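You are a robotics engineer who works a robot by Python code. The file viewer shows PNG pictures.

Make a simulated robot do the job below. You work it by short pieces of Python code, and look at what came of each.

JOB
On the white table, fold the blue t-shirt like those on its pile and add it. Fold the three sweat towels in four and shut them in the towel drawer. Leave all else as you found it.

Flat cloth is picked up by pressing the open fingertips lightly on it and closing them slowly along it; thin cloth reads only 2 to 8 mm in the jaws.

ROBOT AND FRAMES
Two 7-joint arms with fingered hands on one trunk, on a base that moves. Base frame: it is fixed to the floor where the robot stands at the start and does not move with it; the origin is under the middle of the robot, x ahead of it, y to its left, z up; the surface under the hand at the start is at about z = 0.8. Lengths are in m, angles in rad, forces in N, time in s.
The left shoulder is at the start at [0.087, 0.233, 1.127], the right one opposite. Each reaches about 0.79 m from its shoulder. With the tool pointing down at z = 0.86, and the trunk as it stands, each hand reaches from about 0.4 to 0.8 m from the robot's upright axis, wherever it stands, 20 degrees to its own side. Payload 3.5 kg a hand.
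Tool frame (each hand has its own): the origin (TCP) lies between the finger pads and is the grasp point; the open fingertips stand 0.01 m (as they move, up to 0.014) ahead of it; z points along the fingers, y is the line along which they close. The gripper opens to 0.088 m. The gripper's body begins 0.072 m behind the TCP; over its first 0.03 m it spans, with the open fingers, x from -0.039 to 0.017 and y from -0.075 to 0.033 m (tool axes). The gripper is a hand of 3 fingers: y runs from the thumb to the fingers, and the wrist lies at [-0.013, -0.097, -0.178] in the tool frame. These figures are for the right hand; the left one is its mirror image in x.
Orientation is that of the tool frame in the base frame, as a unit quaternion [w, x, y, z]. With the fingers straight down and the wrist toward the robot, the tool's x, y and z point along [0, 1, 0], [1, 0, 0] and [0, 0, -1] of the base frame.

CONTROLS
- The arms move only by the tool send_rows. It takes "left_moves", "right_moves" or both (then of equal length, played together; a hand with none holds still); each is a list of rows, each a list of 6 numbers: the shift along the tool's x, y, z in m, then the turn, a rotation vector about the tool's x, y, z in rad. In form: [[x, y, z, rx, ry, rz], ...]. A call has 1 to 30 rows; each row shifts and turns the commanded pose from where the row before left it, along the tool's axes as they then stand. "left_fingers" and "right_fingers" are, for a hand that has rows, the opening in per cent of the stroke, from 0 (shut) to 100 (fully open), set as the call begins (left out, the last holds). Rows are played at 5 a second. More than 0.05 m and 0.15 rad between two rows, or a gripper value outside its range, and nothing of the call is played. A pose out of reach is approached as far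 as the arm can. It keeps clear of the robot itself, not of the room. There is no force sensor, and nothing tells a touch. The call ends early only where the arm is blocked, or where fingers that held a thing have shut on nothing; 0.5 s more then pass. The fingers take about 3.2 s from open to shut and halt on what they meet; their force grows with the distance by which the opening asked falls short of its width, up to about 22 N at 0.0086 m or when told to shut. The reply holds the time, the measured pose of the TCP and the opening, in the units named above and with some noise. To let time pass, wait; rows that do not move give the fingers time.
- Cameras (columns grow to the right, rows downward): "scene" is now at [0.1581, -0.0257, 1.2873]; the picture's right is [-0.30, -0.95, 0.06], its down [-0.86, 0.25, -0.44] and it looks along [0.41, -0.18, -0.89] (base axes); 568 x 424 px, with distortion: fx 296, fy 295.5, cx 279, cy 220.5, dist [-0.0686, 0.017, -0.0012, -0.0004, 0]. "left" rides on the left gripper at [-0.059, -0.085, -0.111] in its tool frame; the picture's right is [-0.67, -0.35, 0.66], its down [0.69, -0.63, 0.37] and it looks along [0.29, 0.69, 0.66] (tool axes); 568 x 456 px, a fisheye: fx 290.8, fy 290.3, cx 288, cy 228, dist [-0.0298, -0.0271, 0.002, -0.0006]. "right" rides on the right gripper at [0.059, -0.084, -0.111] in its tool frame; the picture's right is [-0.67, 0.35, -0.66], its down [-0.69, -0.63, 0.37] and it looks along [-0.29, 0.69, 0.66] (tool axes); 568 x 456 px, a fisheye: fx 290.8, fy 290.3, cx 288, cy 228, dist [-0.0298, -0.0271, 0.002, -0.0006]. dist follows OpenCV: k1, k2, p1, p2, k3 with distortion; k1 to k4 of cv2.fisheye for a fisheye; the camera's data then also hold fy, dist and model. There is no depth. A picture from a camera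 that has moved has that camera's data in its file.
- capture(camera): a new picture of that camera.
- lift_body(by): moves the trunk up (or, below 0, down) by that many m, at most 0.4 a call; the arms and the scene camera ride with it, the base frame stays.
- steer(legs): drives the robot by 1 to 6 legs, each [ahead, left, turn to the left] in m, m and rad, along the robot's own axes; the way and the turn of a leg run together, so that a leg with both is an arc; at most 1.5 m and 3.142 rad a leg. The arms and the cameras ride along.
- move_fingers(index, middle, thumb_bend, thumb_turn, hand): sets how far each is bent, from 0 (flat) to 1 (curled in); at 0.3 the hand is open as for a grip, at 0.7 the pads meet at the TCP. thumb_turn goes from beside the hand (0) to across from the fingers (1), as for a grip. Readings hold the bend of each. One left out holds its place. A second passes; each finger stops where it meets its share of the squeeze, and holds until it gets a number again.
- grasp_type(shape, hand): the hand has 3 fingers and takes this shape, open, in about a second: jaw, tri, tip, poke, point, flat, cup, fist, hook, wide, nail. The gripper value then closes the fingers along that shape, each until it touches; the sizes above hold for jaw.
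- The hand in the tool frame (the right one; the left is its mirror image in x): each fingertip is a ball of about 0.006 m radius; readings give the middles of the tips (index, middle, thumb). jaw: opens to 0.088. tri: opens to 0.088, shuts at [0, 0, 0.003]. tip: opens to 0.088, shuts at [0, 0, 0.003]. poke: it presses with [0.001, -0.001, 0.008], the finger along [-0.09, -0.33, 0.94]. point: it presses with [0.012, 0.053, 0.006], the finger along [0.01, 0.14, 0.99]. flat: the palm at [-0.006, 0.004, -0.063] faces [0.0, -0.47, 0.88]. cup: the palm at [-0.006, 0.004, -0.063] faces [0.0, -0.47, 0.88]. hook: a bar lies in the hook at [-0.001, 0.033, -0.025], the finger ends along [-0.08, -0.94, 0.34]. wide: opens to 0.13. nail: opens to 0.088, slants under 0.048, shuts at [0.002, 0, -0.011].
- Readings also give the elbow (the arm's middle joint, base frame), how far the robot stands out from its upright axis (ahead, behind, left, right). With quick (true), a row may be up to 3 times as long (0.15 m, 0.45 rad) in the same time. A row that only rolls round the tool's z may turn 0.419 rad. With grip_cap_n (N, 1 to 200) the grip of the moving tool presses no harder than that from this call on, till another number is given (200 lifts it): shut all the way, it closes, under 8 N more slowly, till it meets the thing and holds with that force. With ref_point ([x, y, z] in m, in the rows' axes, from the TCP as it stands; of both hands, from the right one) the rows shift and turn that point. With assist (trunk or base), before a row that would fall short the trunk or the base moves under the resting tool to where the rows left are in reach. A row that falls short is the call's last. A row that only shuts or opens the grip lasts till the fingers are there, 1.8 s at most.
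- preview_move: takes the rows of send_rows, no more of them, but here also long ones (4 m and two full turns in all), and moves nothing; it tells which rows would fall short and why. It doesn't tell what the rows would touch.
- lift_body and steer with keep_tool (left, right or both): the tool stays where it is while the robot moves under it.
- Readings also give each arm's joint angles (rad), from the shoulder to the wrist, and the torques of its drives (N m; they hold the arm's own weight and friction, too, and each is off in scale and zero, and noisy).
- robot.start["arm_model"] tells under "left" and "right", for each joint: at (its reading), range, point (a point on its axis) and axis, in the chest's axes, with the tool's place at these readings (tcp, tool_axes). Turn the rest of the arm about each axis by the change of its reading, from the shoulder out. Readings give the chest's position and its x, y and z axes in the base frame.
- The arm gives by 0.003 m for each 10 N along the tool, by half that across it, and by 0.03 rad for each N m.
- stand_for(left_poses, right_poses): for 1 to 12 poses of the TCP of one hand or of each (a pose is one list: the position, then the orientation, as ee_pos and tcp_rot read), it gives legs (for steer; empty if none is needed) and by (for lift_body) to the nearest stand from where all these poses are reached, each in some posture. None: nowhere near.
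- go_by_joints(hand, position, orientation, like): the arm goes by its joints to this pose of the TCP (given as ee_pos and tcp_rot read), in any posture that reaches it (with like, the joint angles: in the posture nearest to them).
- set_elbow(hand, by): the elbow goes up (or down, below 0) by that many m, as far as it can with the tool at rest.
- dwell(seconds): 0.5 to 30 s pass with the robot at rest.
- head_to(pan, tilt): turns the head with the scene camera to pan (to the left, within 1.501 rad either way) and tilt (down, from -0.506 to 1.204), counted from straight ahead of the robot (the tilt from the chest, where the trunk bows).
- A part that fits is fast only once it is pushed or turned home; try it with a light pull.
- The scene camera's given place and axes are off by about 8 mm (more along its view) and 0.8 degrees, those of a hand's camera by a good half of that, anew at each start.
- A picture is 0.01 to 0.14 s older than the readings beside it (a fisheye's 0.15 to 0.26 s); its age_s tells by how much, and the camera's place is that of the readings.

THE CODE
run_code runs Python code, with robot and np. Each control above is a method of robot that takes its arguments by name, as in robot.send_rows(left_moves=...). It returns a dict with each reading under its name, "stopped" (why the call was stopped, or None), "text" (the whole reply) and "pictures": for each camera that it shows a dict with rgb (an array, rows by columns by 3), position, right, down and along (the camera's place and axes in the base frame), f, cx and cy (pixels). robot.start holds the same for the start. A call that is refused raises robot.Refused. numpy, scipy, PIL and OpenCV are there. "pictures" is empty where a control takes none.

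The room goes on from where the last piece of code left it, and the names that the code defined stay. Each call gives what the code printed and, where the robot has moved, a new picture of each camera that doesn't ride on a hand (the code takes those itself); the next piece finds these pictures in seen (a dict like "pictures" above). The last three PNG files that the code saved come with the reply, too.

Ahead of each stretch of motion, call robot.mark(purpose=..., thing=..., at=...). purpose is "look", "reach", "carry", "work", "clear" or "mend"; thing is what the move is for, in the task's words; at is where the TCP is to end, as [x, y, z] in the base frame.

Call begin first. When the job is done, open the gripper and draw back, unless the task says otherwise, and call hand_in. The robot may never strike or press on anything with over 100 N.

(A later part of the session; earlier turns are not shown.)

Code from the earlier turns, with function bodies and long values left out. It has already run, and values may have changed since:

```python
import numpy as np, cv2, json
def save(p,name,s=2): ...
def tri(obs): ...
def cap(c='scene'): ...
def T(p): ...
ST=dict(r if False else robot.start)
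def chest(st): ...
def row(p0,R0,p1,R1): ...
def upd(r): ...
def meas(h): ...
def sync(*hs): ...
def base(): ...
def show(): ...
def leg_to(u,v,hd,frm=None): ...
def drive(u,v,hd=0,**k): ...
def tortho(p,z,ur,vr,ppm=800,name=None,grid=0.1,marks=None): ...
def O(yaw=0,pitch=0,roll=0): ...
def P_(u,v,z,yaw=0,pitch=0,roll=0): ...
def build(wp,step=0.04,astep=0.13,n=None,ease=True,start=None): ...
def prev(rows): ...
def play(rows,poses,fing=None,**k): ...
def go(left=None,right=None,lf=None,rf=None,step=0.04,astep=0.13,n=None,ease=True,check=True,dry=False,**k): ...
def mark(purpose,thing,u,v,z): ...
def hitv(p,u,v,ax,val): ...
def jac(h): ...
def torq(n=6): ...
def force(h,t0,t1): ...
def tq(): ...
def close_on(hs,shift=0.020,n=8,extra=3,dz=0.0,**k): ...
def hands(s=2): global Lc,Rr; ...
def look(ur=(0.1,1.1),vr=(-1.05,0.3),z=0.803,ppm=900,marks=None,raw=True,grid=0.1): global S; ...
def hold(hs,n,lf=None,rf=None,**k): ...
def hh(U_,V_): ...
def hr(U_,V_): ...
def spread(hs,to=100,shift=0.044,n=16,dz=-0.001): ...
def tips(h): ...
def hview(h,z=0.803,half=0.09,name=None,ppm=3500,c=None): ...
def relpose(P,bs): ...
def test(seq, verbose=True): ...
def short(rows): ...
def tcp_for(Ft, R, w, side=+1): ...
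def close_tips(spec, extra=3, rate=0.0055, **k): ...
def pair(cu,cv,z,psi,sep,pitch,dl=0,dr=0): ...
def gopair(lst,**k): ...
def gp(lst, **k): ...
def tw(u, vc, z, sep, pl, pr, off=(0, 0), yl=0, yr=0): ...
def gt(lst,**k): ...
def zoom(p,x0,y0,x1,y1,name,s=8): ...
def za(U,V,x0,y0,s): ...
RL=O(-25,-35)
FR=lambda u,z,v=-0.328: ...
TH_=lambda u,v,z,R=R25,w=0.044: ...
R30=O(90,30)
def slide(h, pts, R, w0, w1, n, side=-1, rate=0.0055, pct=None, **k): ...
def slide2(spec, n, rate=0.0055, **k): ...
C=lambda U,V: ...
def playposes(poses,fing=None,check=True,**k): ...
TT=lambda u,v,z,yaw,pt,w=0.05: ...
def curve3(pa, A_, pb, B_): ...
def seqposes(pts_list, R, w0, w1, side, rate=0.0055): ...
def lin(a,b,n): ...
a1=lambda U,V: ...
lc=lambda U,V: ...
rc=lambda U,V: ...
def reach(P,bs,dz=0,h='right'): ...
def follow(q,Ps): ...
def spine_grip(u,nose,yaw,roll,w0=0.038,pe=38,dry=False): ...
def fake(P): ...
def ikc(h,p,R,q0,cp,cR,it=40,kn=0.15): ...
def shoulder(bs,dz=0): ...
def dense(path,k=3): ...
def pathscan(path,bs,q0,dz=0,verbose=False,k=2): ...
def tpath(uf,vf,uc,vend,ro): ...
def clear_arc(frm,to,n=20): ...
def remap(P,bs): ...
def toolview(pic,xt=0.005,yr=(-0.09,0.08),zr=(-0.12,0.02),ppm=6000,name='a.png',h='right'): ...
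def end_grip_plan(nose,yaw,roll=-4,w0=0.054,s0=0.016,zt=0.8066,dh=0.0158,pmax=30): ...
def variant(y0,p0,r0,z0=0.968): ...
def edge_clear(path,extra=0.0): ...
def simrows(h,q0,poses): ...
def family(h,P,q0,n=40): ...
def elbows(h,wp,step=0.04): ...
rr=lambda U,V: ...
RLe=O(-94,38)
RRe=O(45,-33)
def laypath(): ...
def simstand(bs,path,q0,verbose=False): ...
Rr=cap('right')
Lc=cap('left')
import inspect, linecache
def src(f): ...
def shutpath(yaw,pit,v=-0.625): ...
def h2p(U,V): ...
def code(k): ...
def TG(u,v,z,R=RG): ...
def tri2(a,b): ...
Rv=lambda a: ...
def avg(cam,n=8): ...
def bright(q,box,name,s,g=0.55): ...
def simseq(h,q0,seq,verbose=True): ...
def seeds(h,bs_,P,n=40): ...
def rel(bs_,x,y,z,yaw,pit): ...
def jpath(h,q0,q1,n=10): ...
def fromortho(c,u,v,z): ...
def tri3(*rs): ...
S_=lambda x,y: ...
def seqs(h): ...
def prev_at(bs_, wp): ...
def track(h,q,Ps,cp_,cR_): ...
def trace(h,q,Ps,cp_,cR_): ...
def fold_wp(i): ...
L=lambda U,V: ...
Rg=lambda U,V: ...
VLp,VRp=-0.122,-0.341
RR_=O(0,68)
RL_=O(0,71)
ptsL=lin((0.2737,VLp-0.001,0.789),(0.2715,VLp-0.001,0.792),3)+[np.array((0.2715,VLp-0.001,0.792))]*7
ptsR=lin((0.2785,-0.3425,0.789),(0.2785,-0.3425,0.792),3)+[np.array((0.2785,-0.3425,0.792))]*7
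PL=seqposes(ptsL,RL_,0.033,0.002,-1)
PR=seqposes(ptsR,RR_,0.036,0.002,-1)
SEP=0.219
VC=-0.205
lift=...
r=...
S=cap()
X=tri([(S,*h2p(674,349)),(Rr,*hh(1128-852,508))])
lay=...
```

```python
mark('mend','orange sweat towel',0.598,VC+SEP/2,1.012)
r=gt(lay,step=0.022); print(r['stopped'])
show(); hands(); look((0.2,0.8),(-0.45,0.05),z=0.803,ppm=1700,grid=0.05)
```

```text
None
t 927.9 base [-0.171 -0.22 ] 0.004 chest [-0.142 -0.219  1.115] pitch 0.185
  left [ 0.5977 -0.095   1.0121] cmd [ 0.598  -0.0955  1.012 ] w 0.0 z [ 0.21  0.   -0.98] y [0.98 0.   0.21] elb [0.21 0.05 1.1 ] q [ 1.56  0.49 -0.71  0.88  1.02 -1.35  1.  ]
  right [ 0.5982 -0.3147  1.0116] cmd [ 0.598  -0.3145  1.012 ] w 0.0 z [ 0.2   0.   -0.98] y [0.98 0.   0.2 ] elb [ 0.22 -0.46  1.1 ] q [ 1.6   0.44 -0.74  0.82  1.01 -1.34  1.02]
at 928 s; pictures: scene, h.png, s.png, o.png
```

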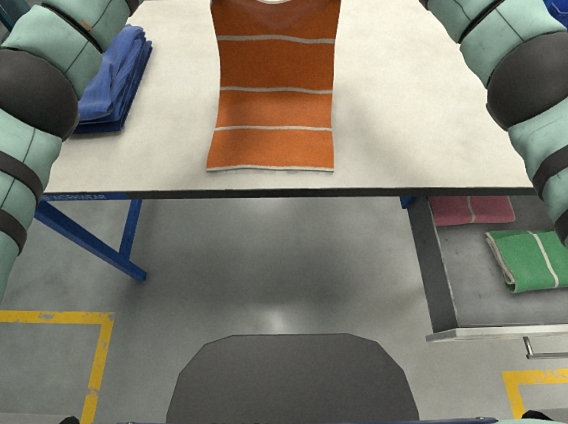

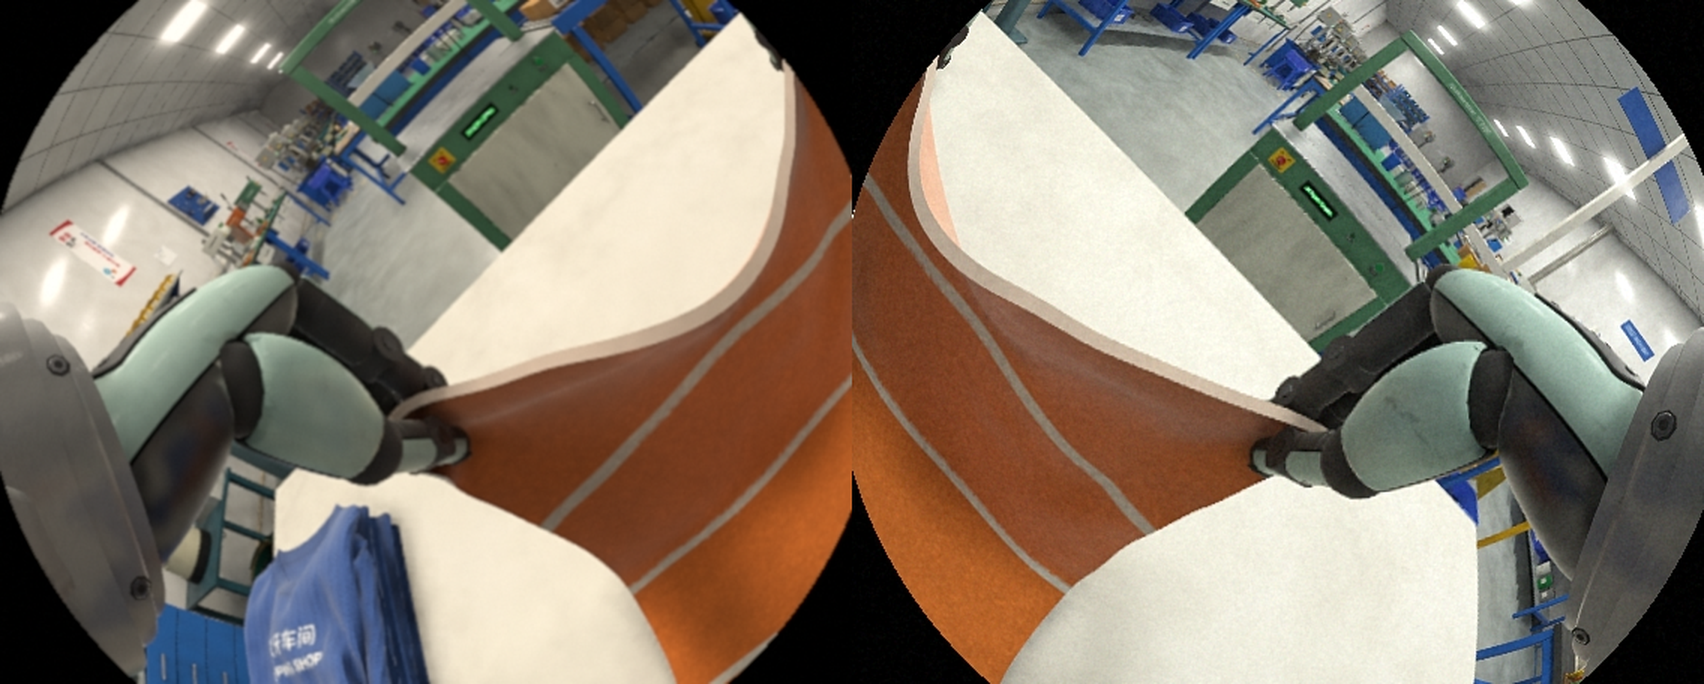

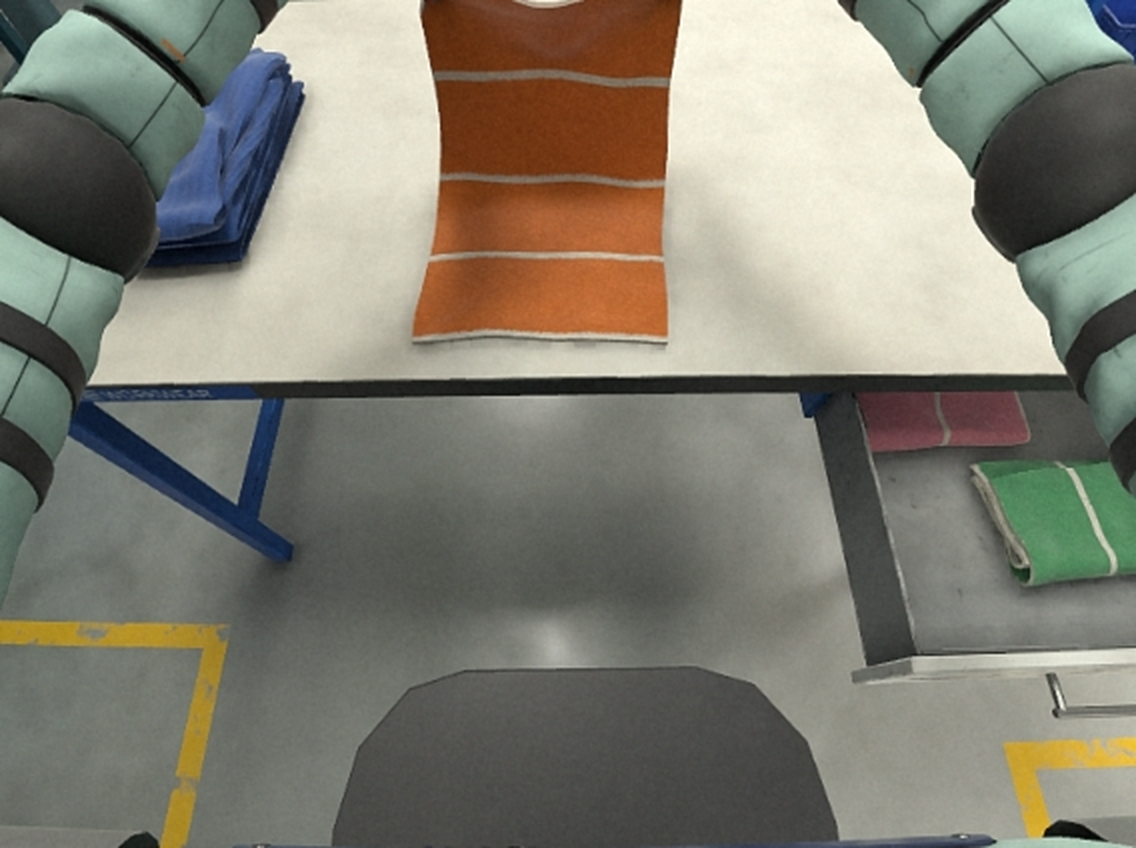

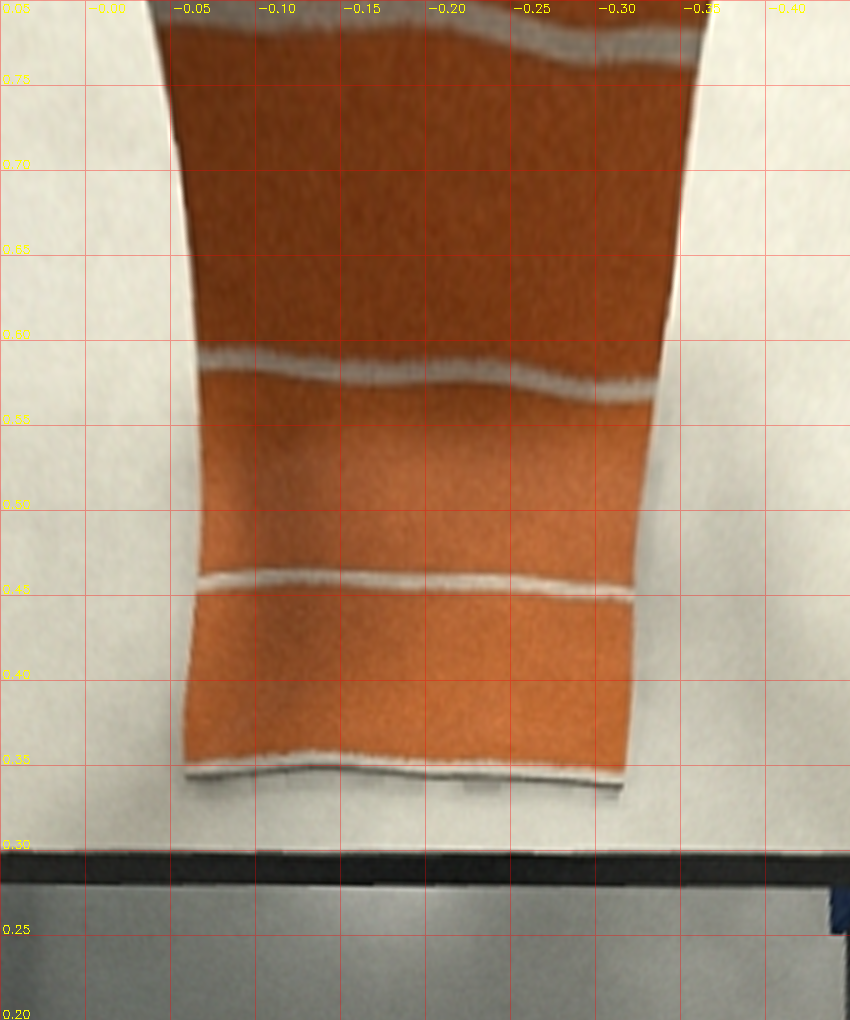

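```python
SEP=0.221
arc=[(0.548,-0.200,1.002,SEP,15,15,(0.004,0)),(0.495,-0.196,0.967,SEP,21,21,(0.008,0)),(0.445,-0.192,0.921,SEP,29,29,(0.01,0)),(0.408,-0.190,0.881,SEP,35,35,(0.01,0))]
if gt(arc,step=0.022,dry=True):
    mark('mend','orange sweat towel',0.413,-0.08,0.881)
    r=gt(arc,step=0.022); print(r['stopped'])
show(); hands(); look((0.28,0.66),(-0.40,0.02),z=0.806,ppm=2400,grid=0.02)
```

```text
13 every row is in reach
None
t 932.0 base [-0.171 -0.22 ] 0.004 chest [-0.143 -0.219  1.114] pitch 0.184
  left [ 0.4128 -0.0791  0.8808] cmd [ 0.413  -0.0795  0.881 ] w 0.0 z [ 0.57  0.   -0.82] y [ 0.82 -0.    0.57] elb [0.09 0.18 0.94] q [ 0.81  0.77 -0.84  2.03  0.25 -1.48  1.69]
  right [ 0.4031 -0.3004  0.8806] cmd [ 0.403  -0.3005  0.881 ] w 0.0 z [ 0.57  0.   -0.82] y [0.82 0.   0.57] elb [ 0.12 -0.58  0.94] q [ 0.92  0.65 -0.97  1.99  0.27 -1.66  1.83]
at 932 s; pictures: scene, h.png, s.png, o.png
```

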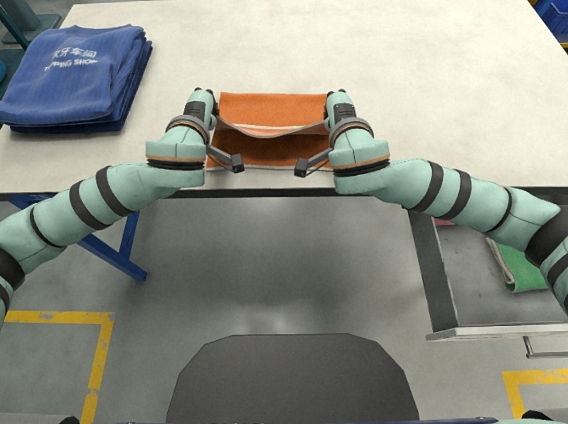

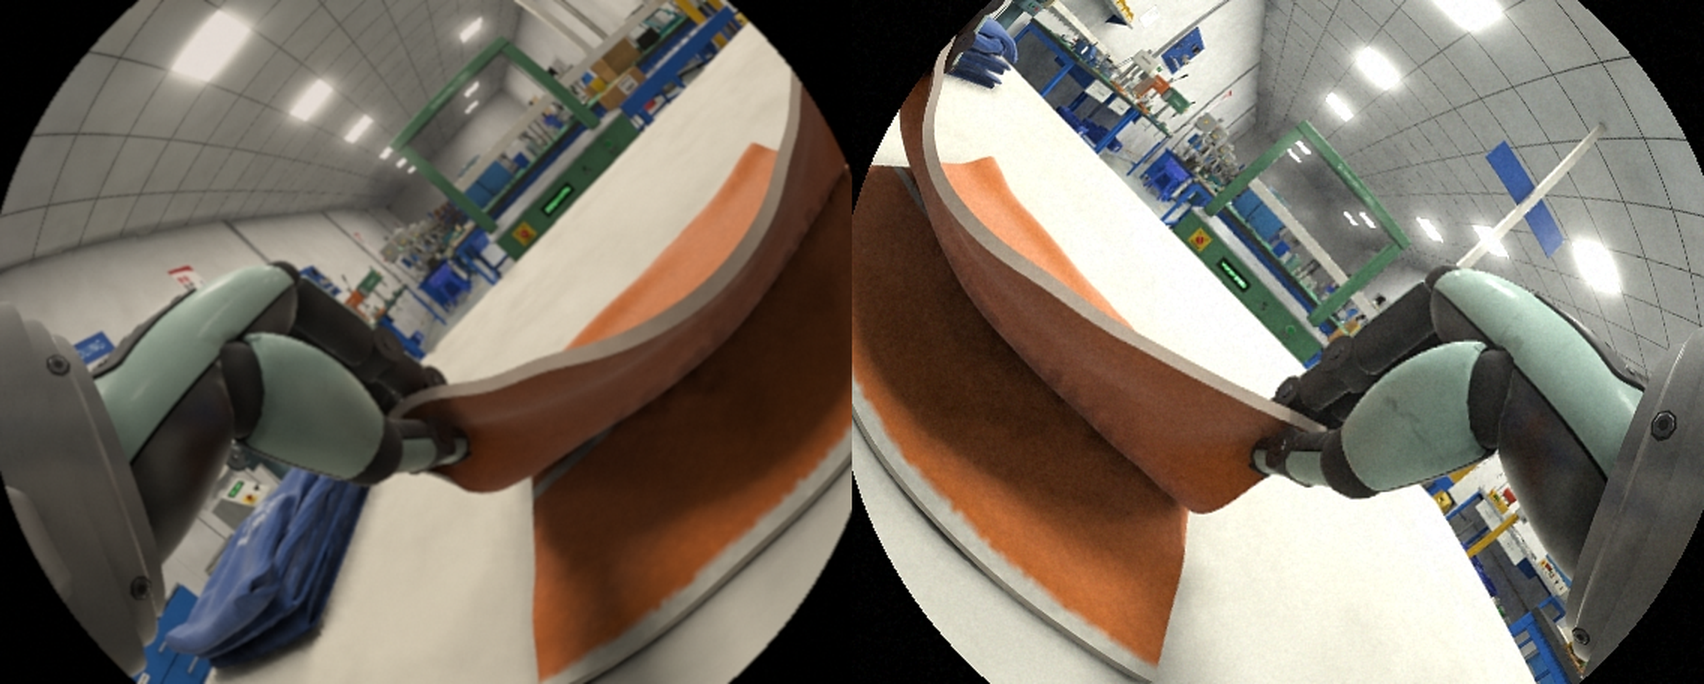

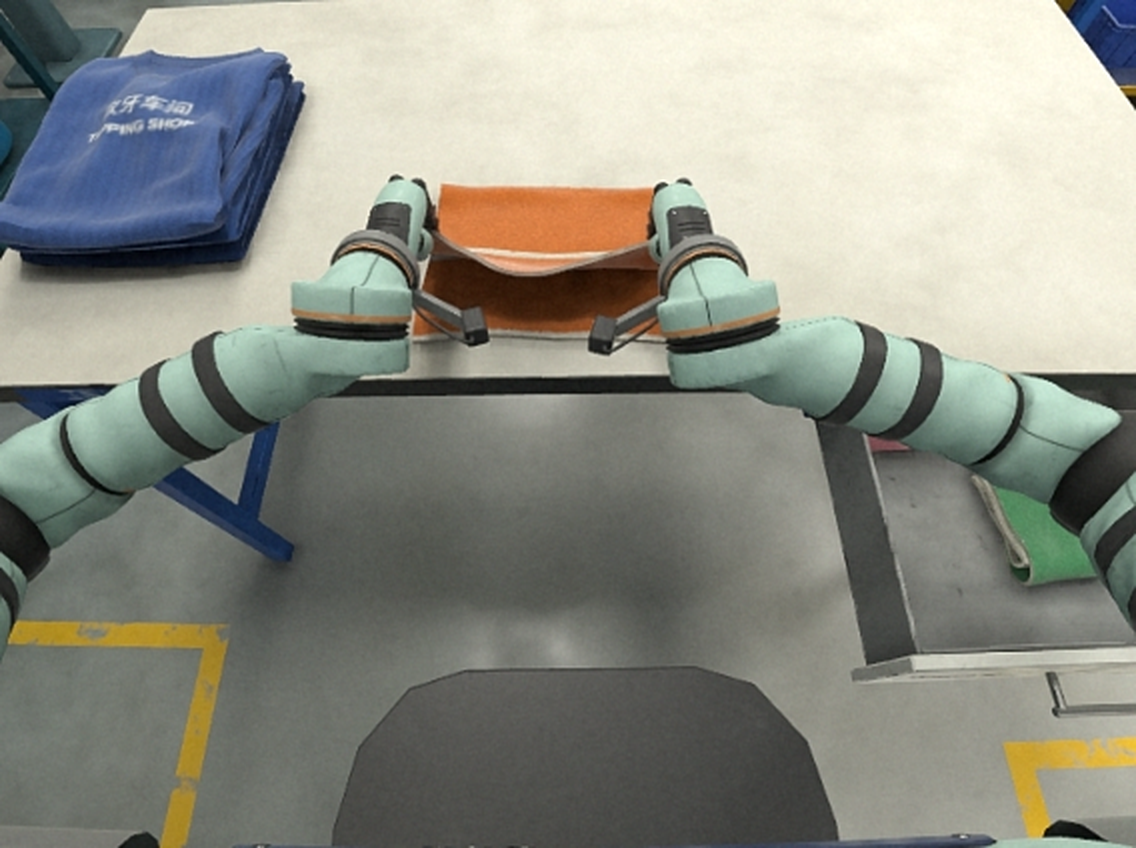

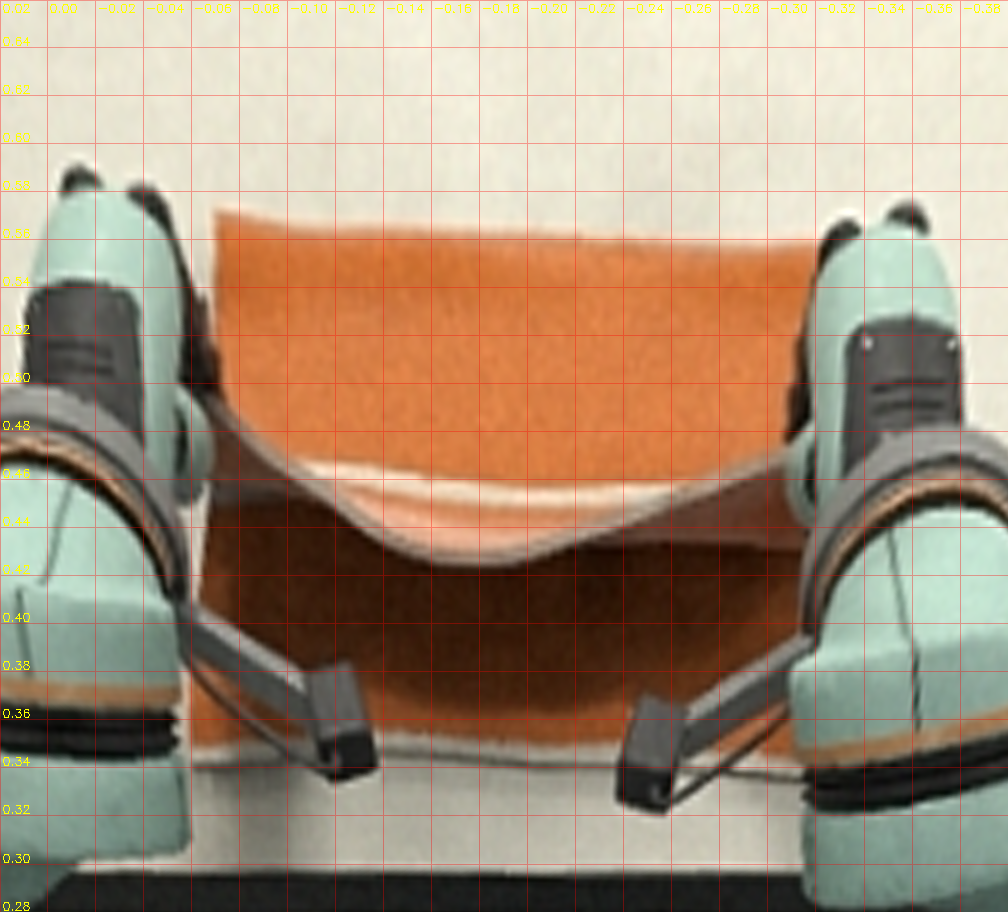

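```python
r=gt([(0.380,-0.189,0.853,SEP+0.002,39,39,(0.011,0)),(0.360,-0.188,0.829,SEP+0.003,42,42,(0.012,0))],n=6); print(r['stopped'])
show(); hands(); look((0.28,0.66),(-0.40,0.02),z=0.81,ppm=2400,grid=0.02,raw=False)
print(np.round(tips('left'),4),np.round(tips('right'),4))
```

```text
None
t 933.6 base [-0.171 -0.22 ] 0.004 chest [-0.143 -0.219  1.114] pitch 0.184
  left [ 0.3662 -0.0762  0.8297] cmd [ 0.366 -0.076  0.829] w 0.0 z [ 0.67 -0.   -0.74] y [ 0.74 -0.    0.67] elb [0.05 0.19 0.91] q [ 0.62  0.77 -0.96  2.06 -0.16 -1.42  1.86]
  right [ 0.3535 -0.2997  0.8291] cmd [ 0.354 -0.3    0.829] w 0.0 z [ 0.67  0.   -0.74] y [0.74 0.   0.67] elb [ 0.09 -0.59  0.9 ] q [ 0.77  0.64 -1.13  2.02 -0.09 -1.66  1.99]
[[ 0.3706 -0.0829  0.829 ]
 [ 0.3674 -0.0664  0.8263]
 [ 0.3609 -0.077   0.8207]] [[ 0.356  -0.2939  0.8279]
 [ 0.3582 -0.3096  0.8276]
 [ 0.3484 -0.3002  0.8195]]
at 934 s; pictures: scene, h.png, o.png
```

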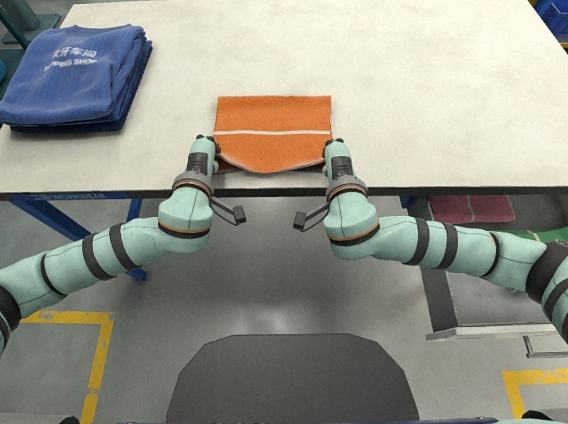

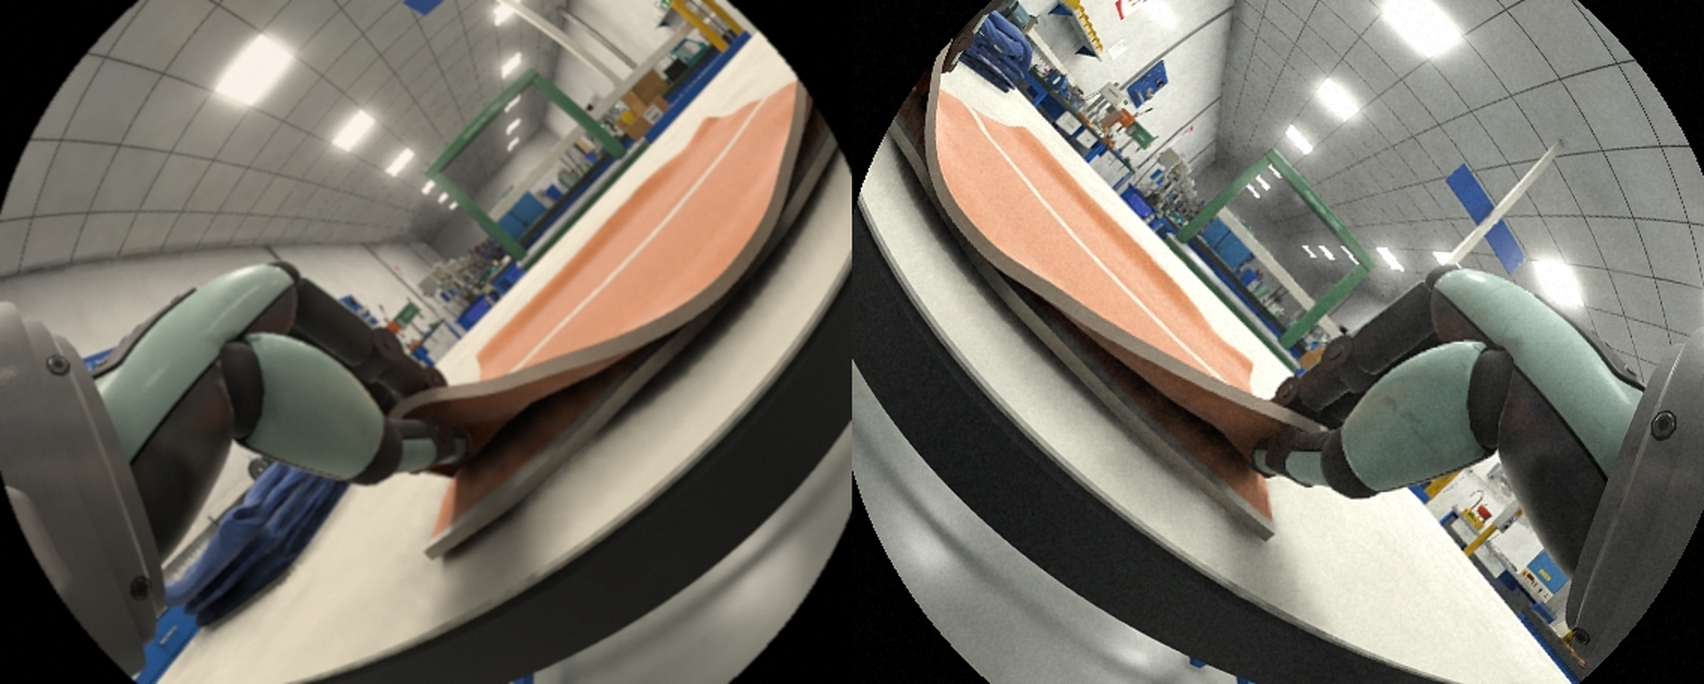

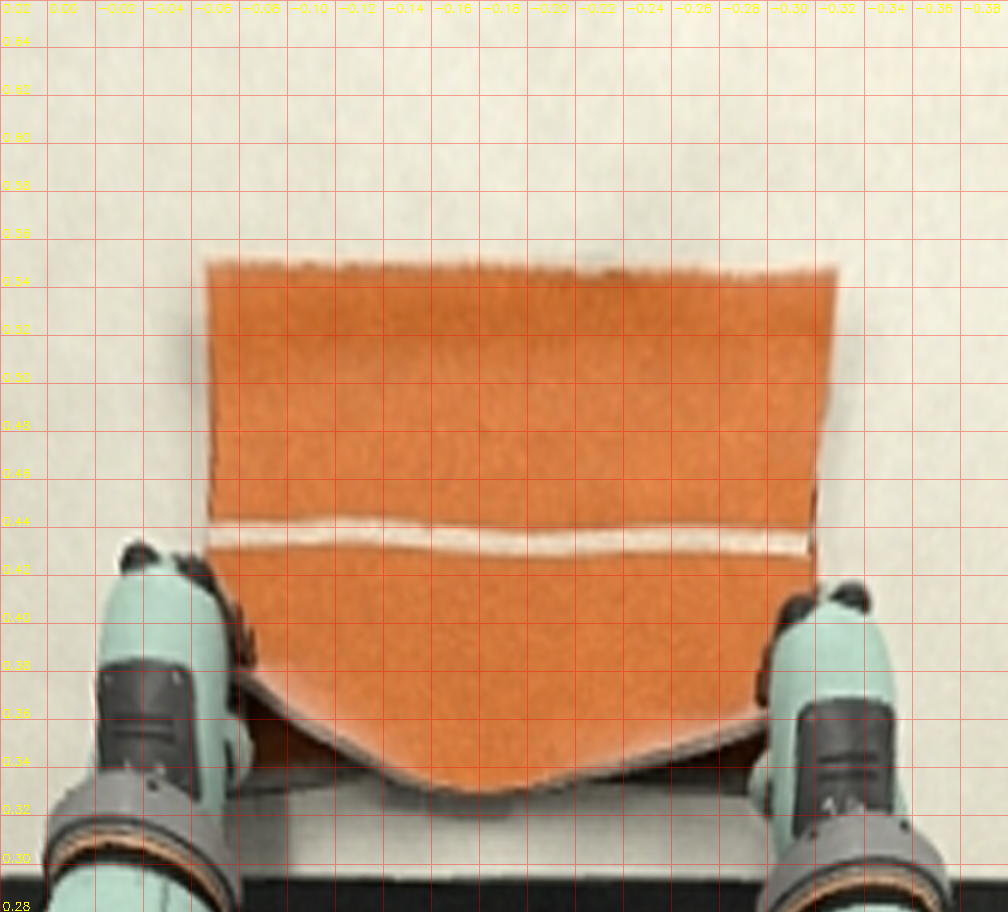

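```python
sync()
R42=O(0,42)
vl,vr=-0.076,-0.300
pl=lin((0.361,vl,0.8207),(0.359,vl,0.8195),7)+lin((0.359,vl,0.8195),(0.305,vl,0.8185),7)
pr=lin((0.3485,vr,0.8200),(0.347,vr,0.8195),7)+lin((0.347,vr,0.8195),(0.297,vr,0.8185),7)
mark('clear','orange sweat towel',0.325,vl,0.838)
r=playposes({'left':seqposes(pl,R42,0.002,0.04,-1),'right':seqposes(pr,R42,0.002,0.04,-1)},{'left':45,'right':45}); print(r['stopped'])
show(); hands(); look((0.26,0.62),(-0.40,0.02),z=0.81,ppm=2400,grid=0.02,raw=False)
```

```text
None
t 936.9 base [-0.171 -0.22 ] 0.004 chest [-0.144 -0.219  1.115] pitch 0.182
  left [ 0.3226 -0.0756  0.8381] cmd [ 0.3223 -0.076   0.8381] w 0.0397 z [ 0.67  0.   -0.75] y [0.75 0.   0.67] elb [0.02 0.2  0.9 ] q [ 0.54  0.78 -0.96  2.21 -0.16 -1.54  1.86]
  right [ 0.3147 -0.3001  0.8379] cmd [ 0.3143 -0.3     0.8381] w 0.0388 z [ 0.67 -0.   -0.74] y [ 0.74 -0.    0.67] elb [ 0.07 -0.59  0.89] q [ 0.69  0.64 -1.13  2.15 -0.1  -1.78  1.98]
at 937 s; pictures: scene, h.png, o.png
```

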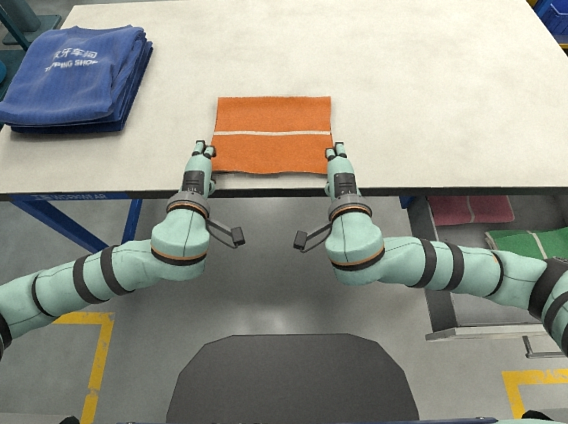

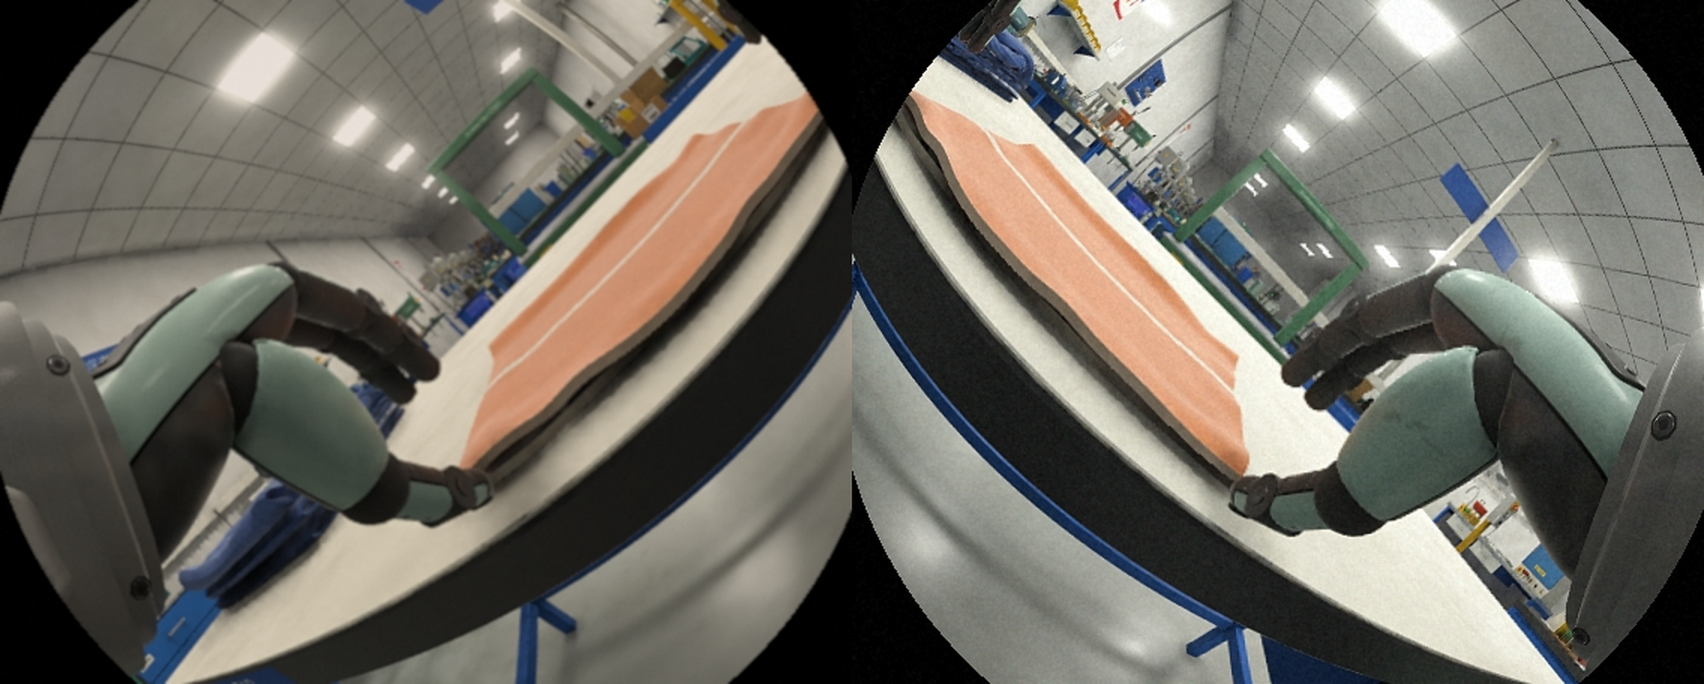

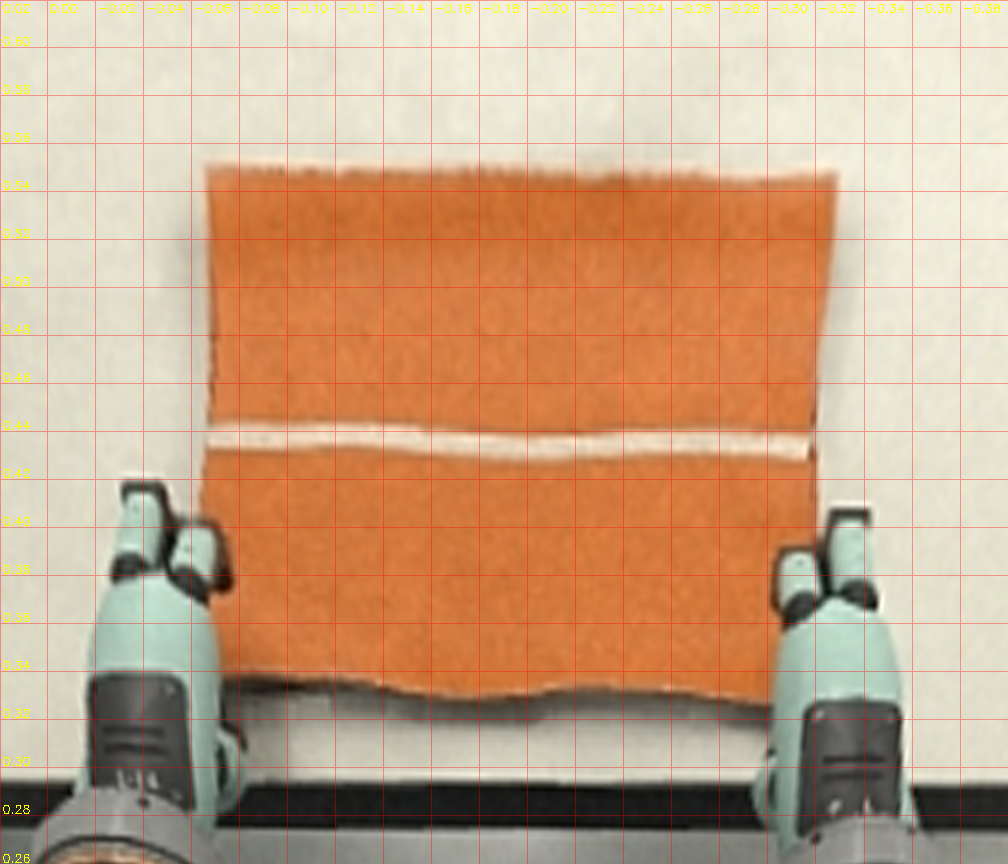

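```python
for R_ in (RL,R30,RLe,RRe): print(T(R_[:,2]).round(2),T(R_[:,1]).round(2))
print(np.allclose(R30,O(90,30)),np.allclose(RLe,O(-115,28)),np.allclose(RRe,O(90,-35)))
for y in range(-40,0,5):
    for p_ in range(-45,-20):
        if np.allclose(RL,O(y,p_),atol=1e-3): print('RL',y,p_)
S2=(0.01,-0.225,0)
print(clear_arc((-0.171,-0.22,0),S2))
DU,DV=-0.018,0.513
Lw0=[P_(0.32,-0.085,0.885,-5,25),P_(0.325,-0.13,0.93,-10,10)]
Rw0=[P_(0.315,-0.315,0.88,15,28),P_(0.30,-0.385,0.92,35,15)]
go(left=Lw0,right=Rw0,step=0.03,dry=True)
cp,cR=chest(ST)
qL,_,_=track('left',np.array(ST['left_joint angles']),Lw0,cp,cR); qR,_,_=track('right',np.array(ST['right_joint angles']),Rw0,cp,cR)
Pk=lambda u,v,z,y,p:P_(u+DU,v+DV,z,y,p)
LA=[Pk(0.533,-0.771,0.895,-20,-16),tcp_for((0.572+DU,-0.836+DV,0.826),RL,0.039),tcp_for((0.542+DU,-0.829+DV,0.806),RL,0.039)]
LB=[Pk(0.532,-0.821,0.845,-30,-32),Pk(0.521,-0.809,0.878,-40,-28),Pk(0.519,-0.804,0.893,-45,-26)]
VE=-0.062
LC=[P_(0.512,VE-0.195,0.905,-60,-19),P_(0.520,VE-0.138,0.922,-82,-5),P_(0.524,VE-0.10,0.916,-95,8),P_(0.526,VE-0.07,0.896,-105,18),P_(0.527,VE-0.04,0.866,-111,24),P_(0.528,VE-0.014,0.838,-115,28)]
RA=[Pk(0.463,-0.896,0.895,65,24),TH_(0.45+DU,-0.883+DV,0.835,R30,0.08),TH_(0.461+DU,-0.866+DV,0.8078,R30,0.08),tcp_for((0.392+DU,-0.823+DV,0.8085),R30,0.004,-1)]
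RC=[P_(0.375,VE-0.205,0.878,90,15),P_(0.376,VE-0.136,0.922,90,-5),P_(0.377,VE-0.10,0.917,90,-15),P_(0.377,VE-0.07,0.896,90,-24),P_(0.378,VE-0.04,0.866,90,-30),P_(0.378,VE-0.014,0.838,90,-35)]
simseq('left',qL,[('A',S2,LA),('B',S2,LB),('C',S2,LC)]); simseq('right',qR,[('A',S2,RA),('C',S2,RC)])
```

```text
[-0.52  0.24 -0.82] [ 0.74 -0.35 -0.57]
[ 0.    0.5  -0.87] [0.   0.87 0.5 ]
[-0.04 -0.61 -0.79] [-0.05 -0.79  0.62]
[-0.39 -0.39 -0.84] [ 0.59  0.59 -0.54]
True False False
RL -25 -35
(array([ 0.181, -0.005,  0.   ]), array([0.145, 0.142, 0.138, 0.135, 0.133, 0.131, 0.129, 0.127, 0.126, 0.126, 0.125, 0.125, 0.125, 0.125, 0.124, 0.124, 0.124, 0.124, 0.116, 0.107, 0.098]))
8 every row is in reach
A        err 0.0002 marg 0.31(j4) dq 0.22 lowest elbow [0.32 0.14 0.95] q [ 1.35  0.02 -0.8   0.98  1.56 -2.1   1.28]
B        err 0.0003 marg 0.42(j2) dq 0.04 lowest elbow [ 0.36 -0.08  1.  ] q [ 1.34  0.16 -0.75  1.34  1.68 -2.22  1.14]
C        err 0.0001 marg 0.25(j5) dq 0.09 lowest elbow [0.32 0.09 0.93] q [ 0.95  0.45 -0.14  0.96  2.61 -2.46 -0.63]
A        err 0.0003 marg 0.19(j4) dq 0.56 lowest elbow [ 0.23 -0.71  1.  ] q [ 0.76  1.13 -1.05  2.05  2.35 -0.58 -1.16]
C        err 0.0003 marg 0.29(j4) dq 0.18 lowest elbow [ 0.23 -0.71  1.  ] q [ 1.98 -0.   -1.72  1.25  2.22 -1.3   0.37]
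at 937 s; pictures: scene
```

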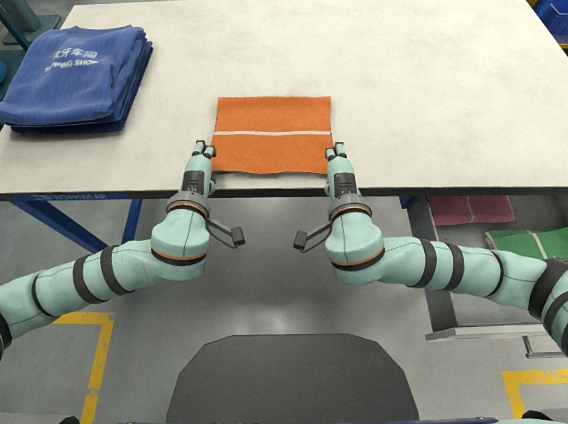

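```python
ks=sorted([k for k in linecache.cache if k.startswith('code') and k[4:].isdigit()],key=lambda s:int(s[4:]))
hits=[k for k in ks if 'RLe=' in ''.join(linecache.cache[k][2]) or 'set_elbow' in ''.join(linecache.cache[k][2])]
print(hits)
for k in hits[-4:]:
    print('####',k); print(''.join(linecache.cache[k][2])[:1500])
```

```text
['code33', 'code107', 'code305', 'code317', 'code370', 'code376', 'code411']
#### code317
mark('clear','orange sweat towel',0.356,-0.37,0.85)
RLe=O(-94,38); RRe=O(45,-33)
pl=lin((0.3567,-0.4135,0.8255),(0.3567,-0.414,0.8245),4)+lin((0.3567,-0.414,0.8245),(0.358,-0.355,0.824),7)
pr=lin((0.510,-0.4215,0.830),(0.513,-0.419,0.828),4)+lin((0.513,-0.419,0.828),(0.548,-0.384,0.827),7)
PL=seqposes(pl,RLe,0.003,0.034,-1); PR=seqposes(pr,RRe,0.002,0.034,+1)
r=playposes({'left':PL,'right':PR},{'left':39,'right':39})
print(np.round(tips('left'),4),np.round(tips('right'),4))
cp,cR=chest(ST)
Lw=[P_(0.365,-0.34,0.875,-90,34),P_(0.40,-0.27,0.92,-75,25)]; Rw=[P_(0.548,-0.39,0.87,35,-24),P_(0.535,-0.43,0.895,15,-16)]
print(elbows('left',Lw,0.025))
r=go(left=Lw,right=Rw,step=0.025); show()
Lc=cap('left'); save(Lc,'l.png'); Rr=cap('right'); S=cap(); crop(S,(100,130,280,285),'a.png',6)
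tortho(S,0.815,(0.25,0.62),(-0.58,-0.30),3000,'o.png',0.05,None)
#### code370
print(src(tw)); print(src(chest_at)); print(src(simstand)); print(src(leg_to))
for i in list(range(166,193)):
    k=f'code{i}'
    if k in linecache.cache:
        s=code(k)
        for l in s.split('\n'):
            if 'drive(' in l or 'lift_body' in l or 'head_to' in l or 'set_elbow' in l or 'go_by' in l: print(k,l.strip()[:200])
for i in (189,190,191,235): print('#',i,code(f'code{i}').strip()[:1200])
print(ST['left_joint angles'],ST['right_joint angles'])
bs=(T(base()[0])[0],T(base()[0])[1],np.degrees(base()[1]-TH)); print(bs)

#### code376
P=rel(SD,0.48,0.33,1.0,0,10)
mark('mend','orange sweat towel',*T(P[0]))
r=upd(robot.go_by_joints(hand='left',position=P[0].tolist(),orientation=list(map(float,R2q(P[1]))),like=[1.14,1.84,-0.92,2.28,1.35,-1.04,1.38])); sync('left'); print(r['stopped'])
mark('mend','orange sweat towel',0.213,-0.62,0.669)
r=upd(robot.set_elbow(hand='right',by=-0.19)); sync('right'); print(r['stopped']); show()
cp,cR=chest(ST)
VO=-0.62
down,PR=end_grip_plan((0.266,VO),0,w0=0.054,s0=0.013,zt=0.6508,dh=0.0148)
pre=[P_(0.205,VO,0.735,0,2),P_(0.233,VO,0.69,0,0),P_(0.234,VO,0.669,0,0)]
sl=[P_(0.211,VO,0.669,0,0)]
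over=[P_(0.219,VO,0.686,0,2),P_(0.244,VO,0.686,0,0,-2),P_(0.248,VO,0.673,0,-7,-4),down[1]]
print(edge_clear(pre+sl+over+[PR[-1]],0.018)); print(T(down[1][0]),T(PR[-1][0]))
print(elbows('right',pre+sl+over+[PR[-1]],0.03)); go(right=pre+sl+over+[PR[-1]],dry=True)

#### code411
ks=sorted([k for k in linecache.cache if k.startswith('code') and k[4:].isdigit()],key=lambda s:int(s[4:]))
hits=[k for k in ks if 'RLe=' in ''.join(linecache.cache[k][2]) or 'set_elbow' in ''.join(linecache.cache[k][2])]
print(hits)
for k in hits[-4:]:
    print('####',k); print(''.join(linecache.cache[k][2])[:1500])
at 937 s; pictures: none, as the robot has not moved
```

```python
mark('clear','orange sweat towel',0.325,-0.13,0.93)
r=go(left=Lw0,right=Rw0,step=0.03); print(r['stopped'])
mark('mend','orange sweat towel',0.54,-0.32,0.84)
r=drive(S2[0],S2[1],0); print(r['stopped'])
show(); look(ur=(0.28,0.62),vr=(-0.40,0.0),ppm=2500,z=0.812,raw=True,grid=0.02); hands()
```

```text
None
None
t 941.8 base [ 0.014 -0.218] -0.002 chest [ 0.041 -0.225  1.115] pitch 0.184
  left [ 0.5104 -0.138   0.9305] cmd [ 0.5104 -0.138   0.9305] w 0.0397 z [ 0.17 -0.03 -0.99] y [ 0.97 -0.17  0.17] elb [0.32 0.14 0.96] q [ 0.95  0.66 -0.65  2.22  1.16 -2.11  1.69]
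  right [ 0.4836 -0.392   0.9205] cmd [ 0.4836 -0.392   0.9205] w 0.0388 z [ 0.21  0.15 -0.97] y [0.8  0.55 0.25] elb [ 0.24 -0.73  1.11] q [ 1.05  1.43 -0.99  2.34  1.   -0.87  1.13]
at 942 s; pictures: scene, s.png, o.png, h.png
```

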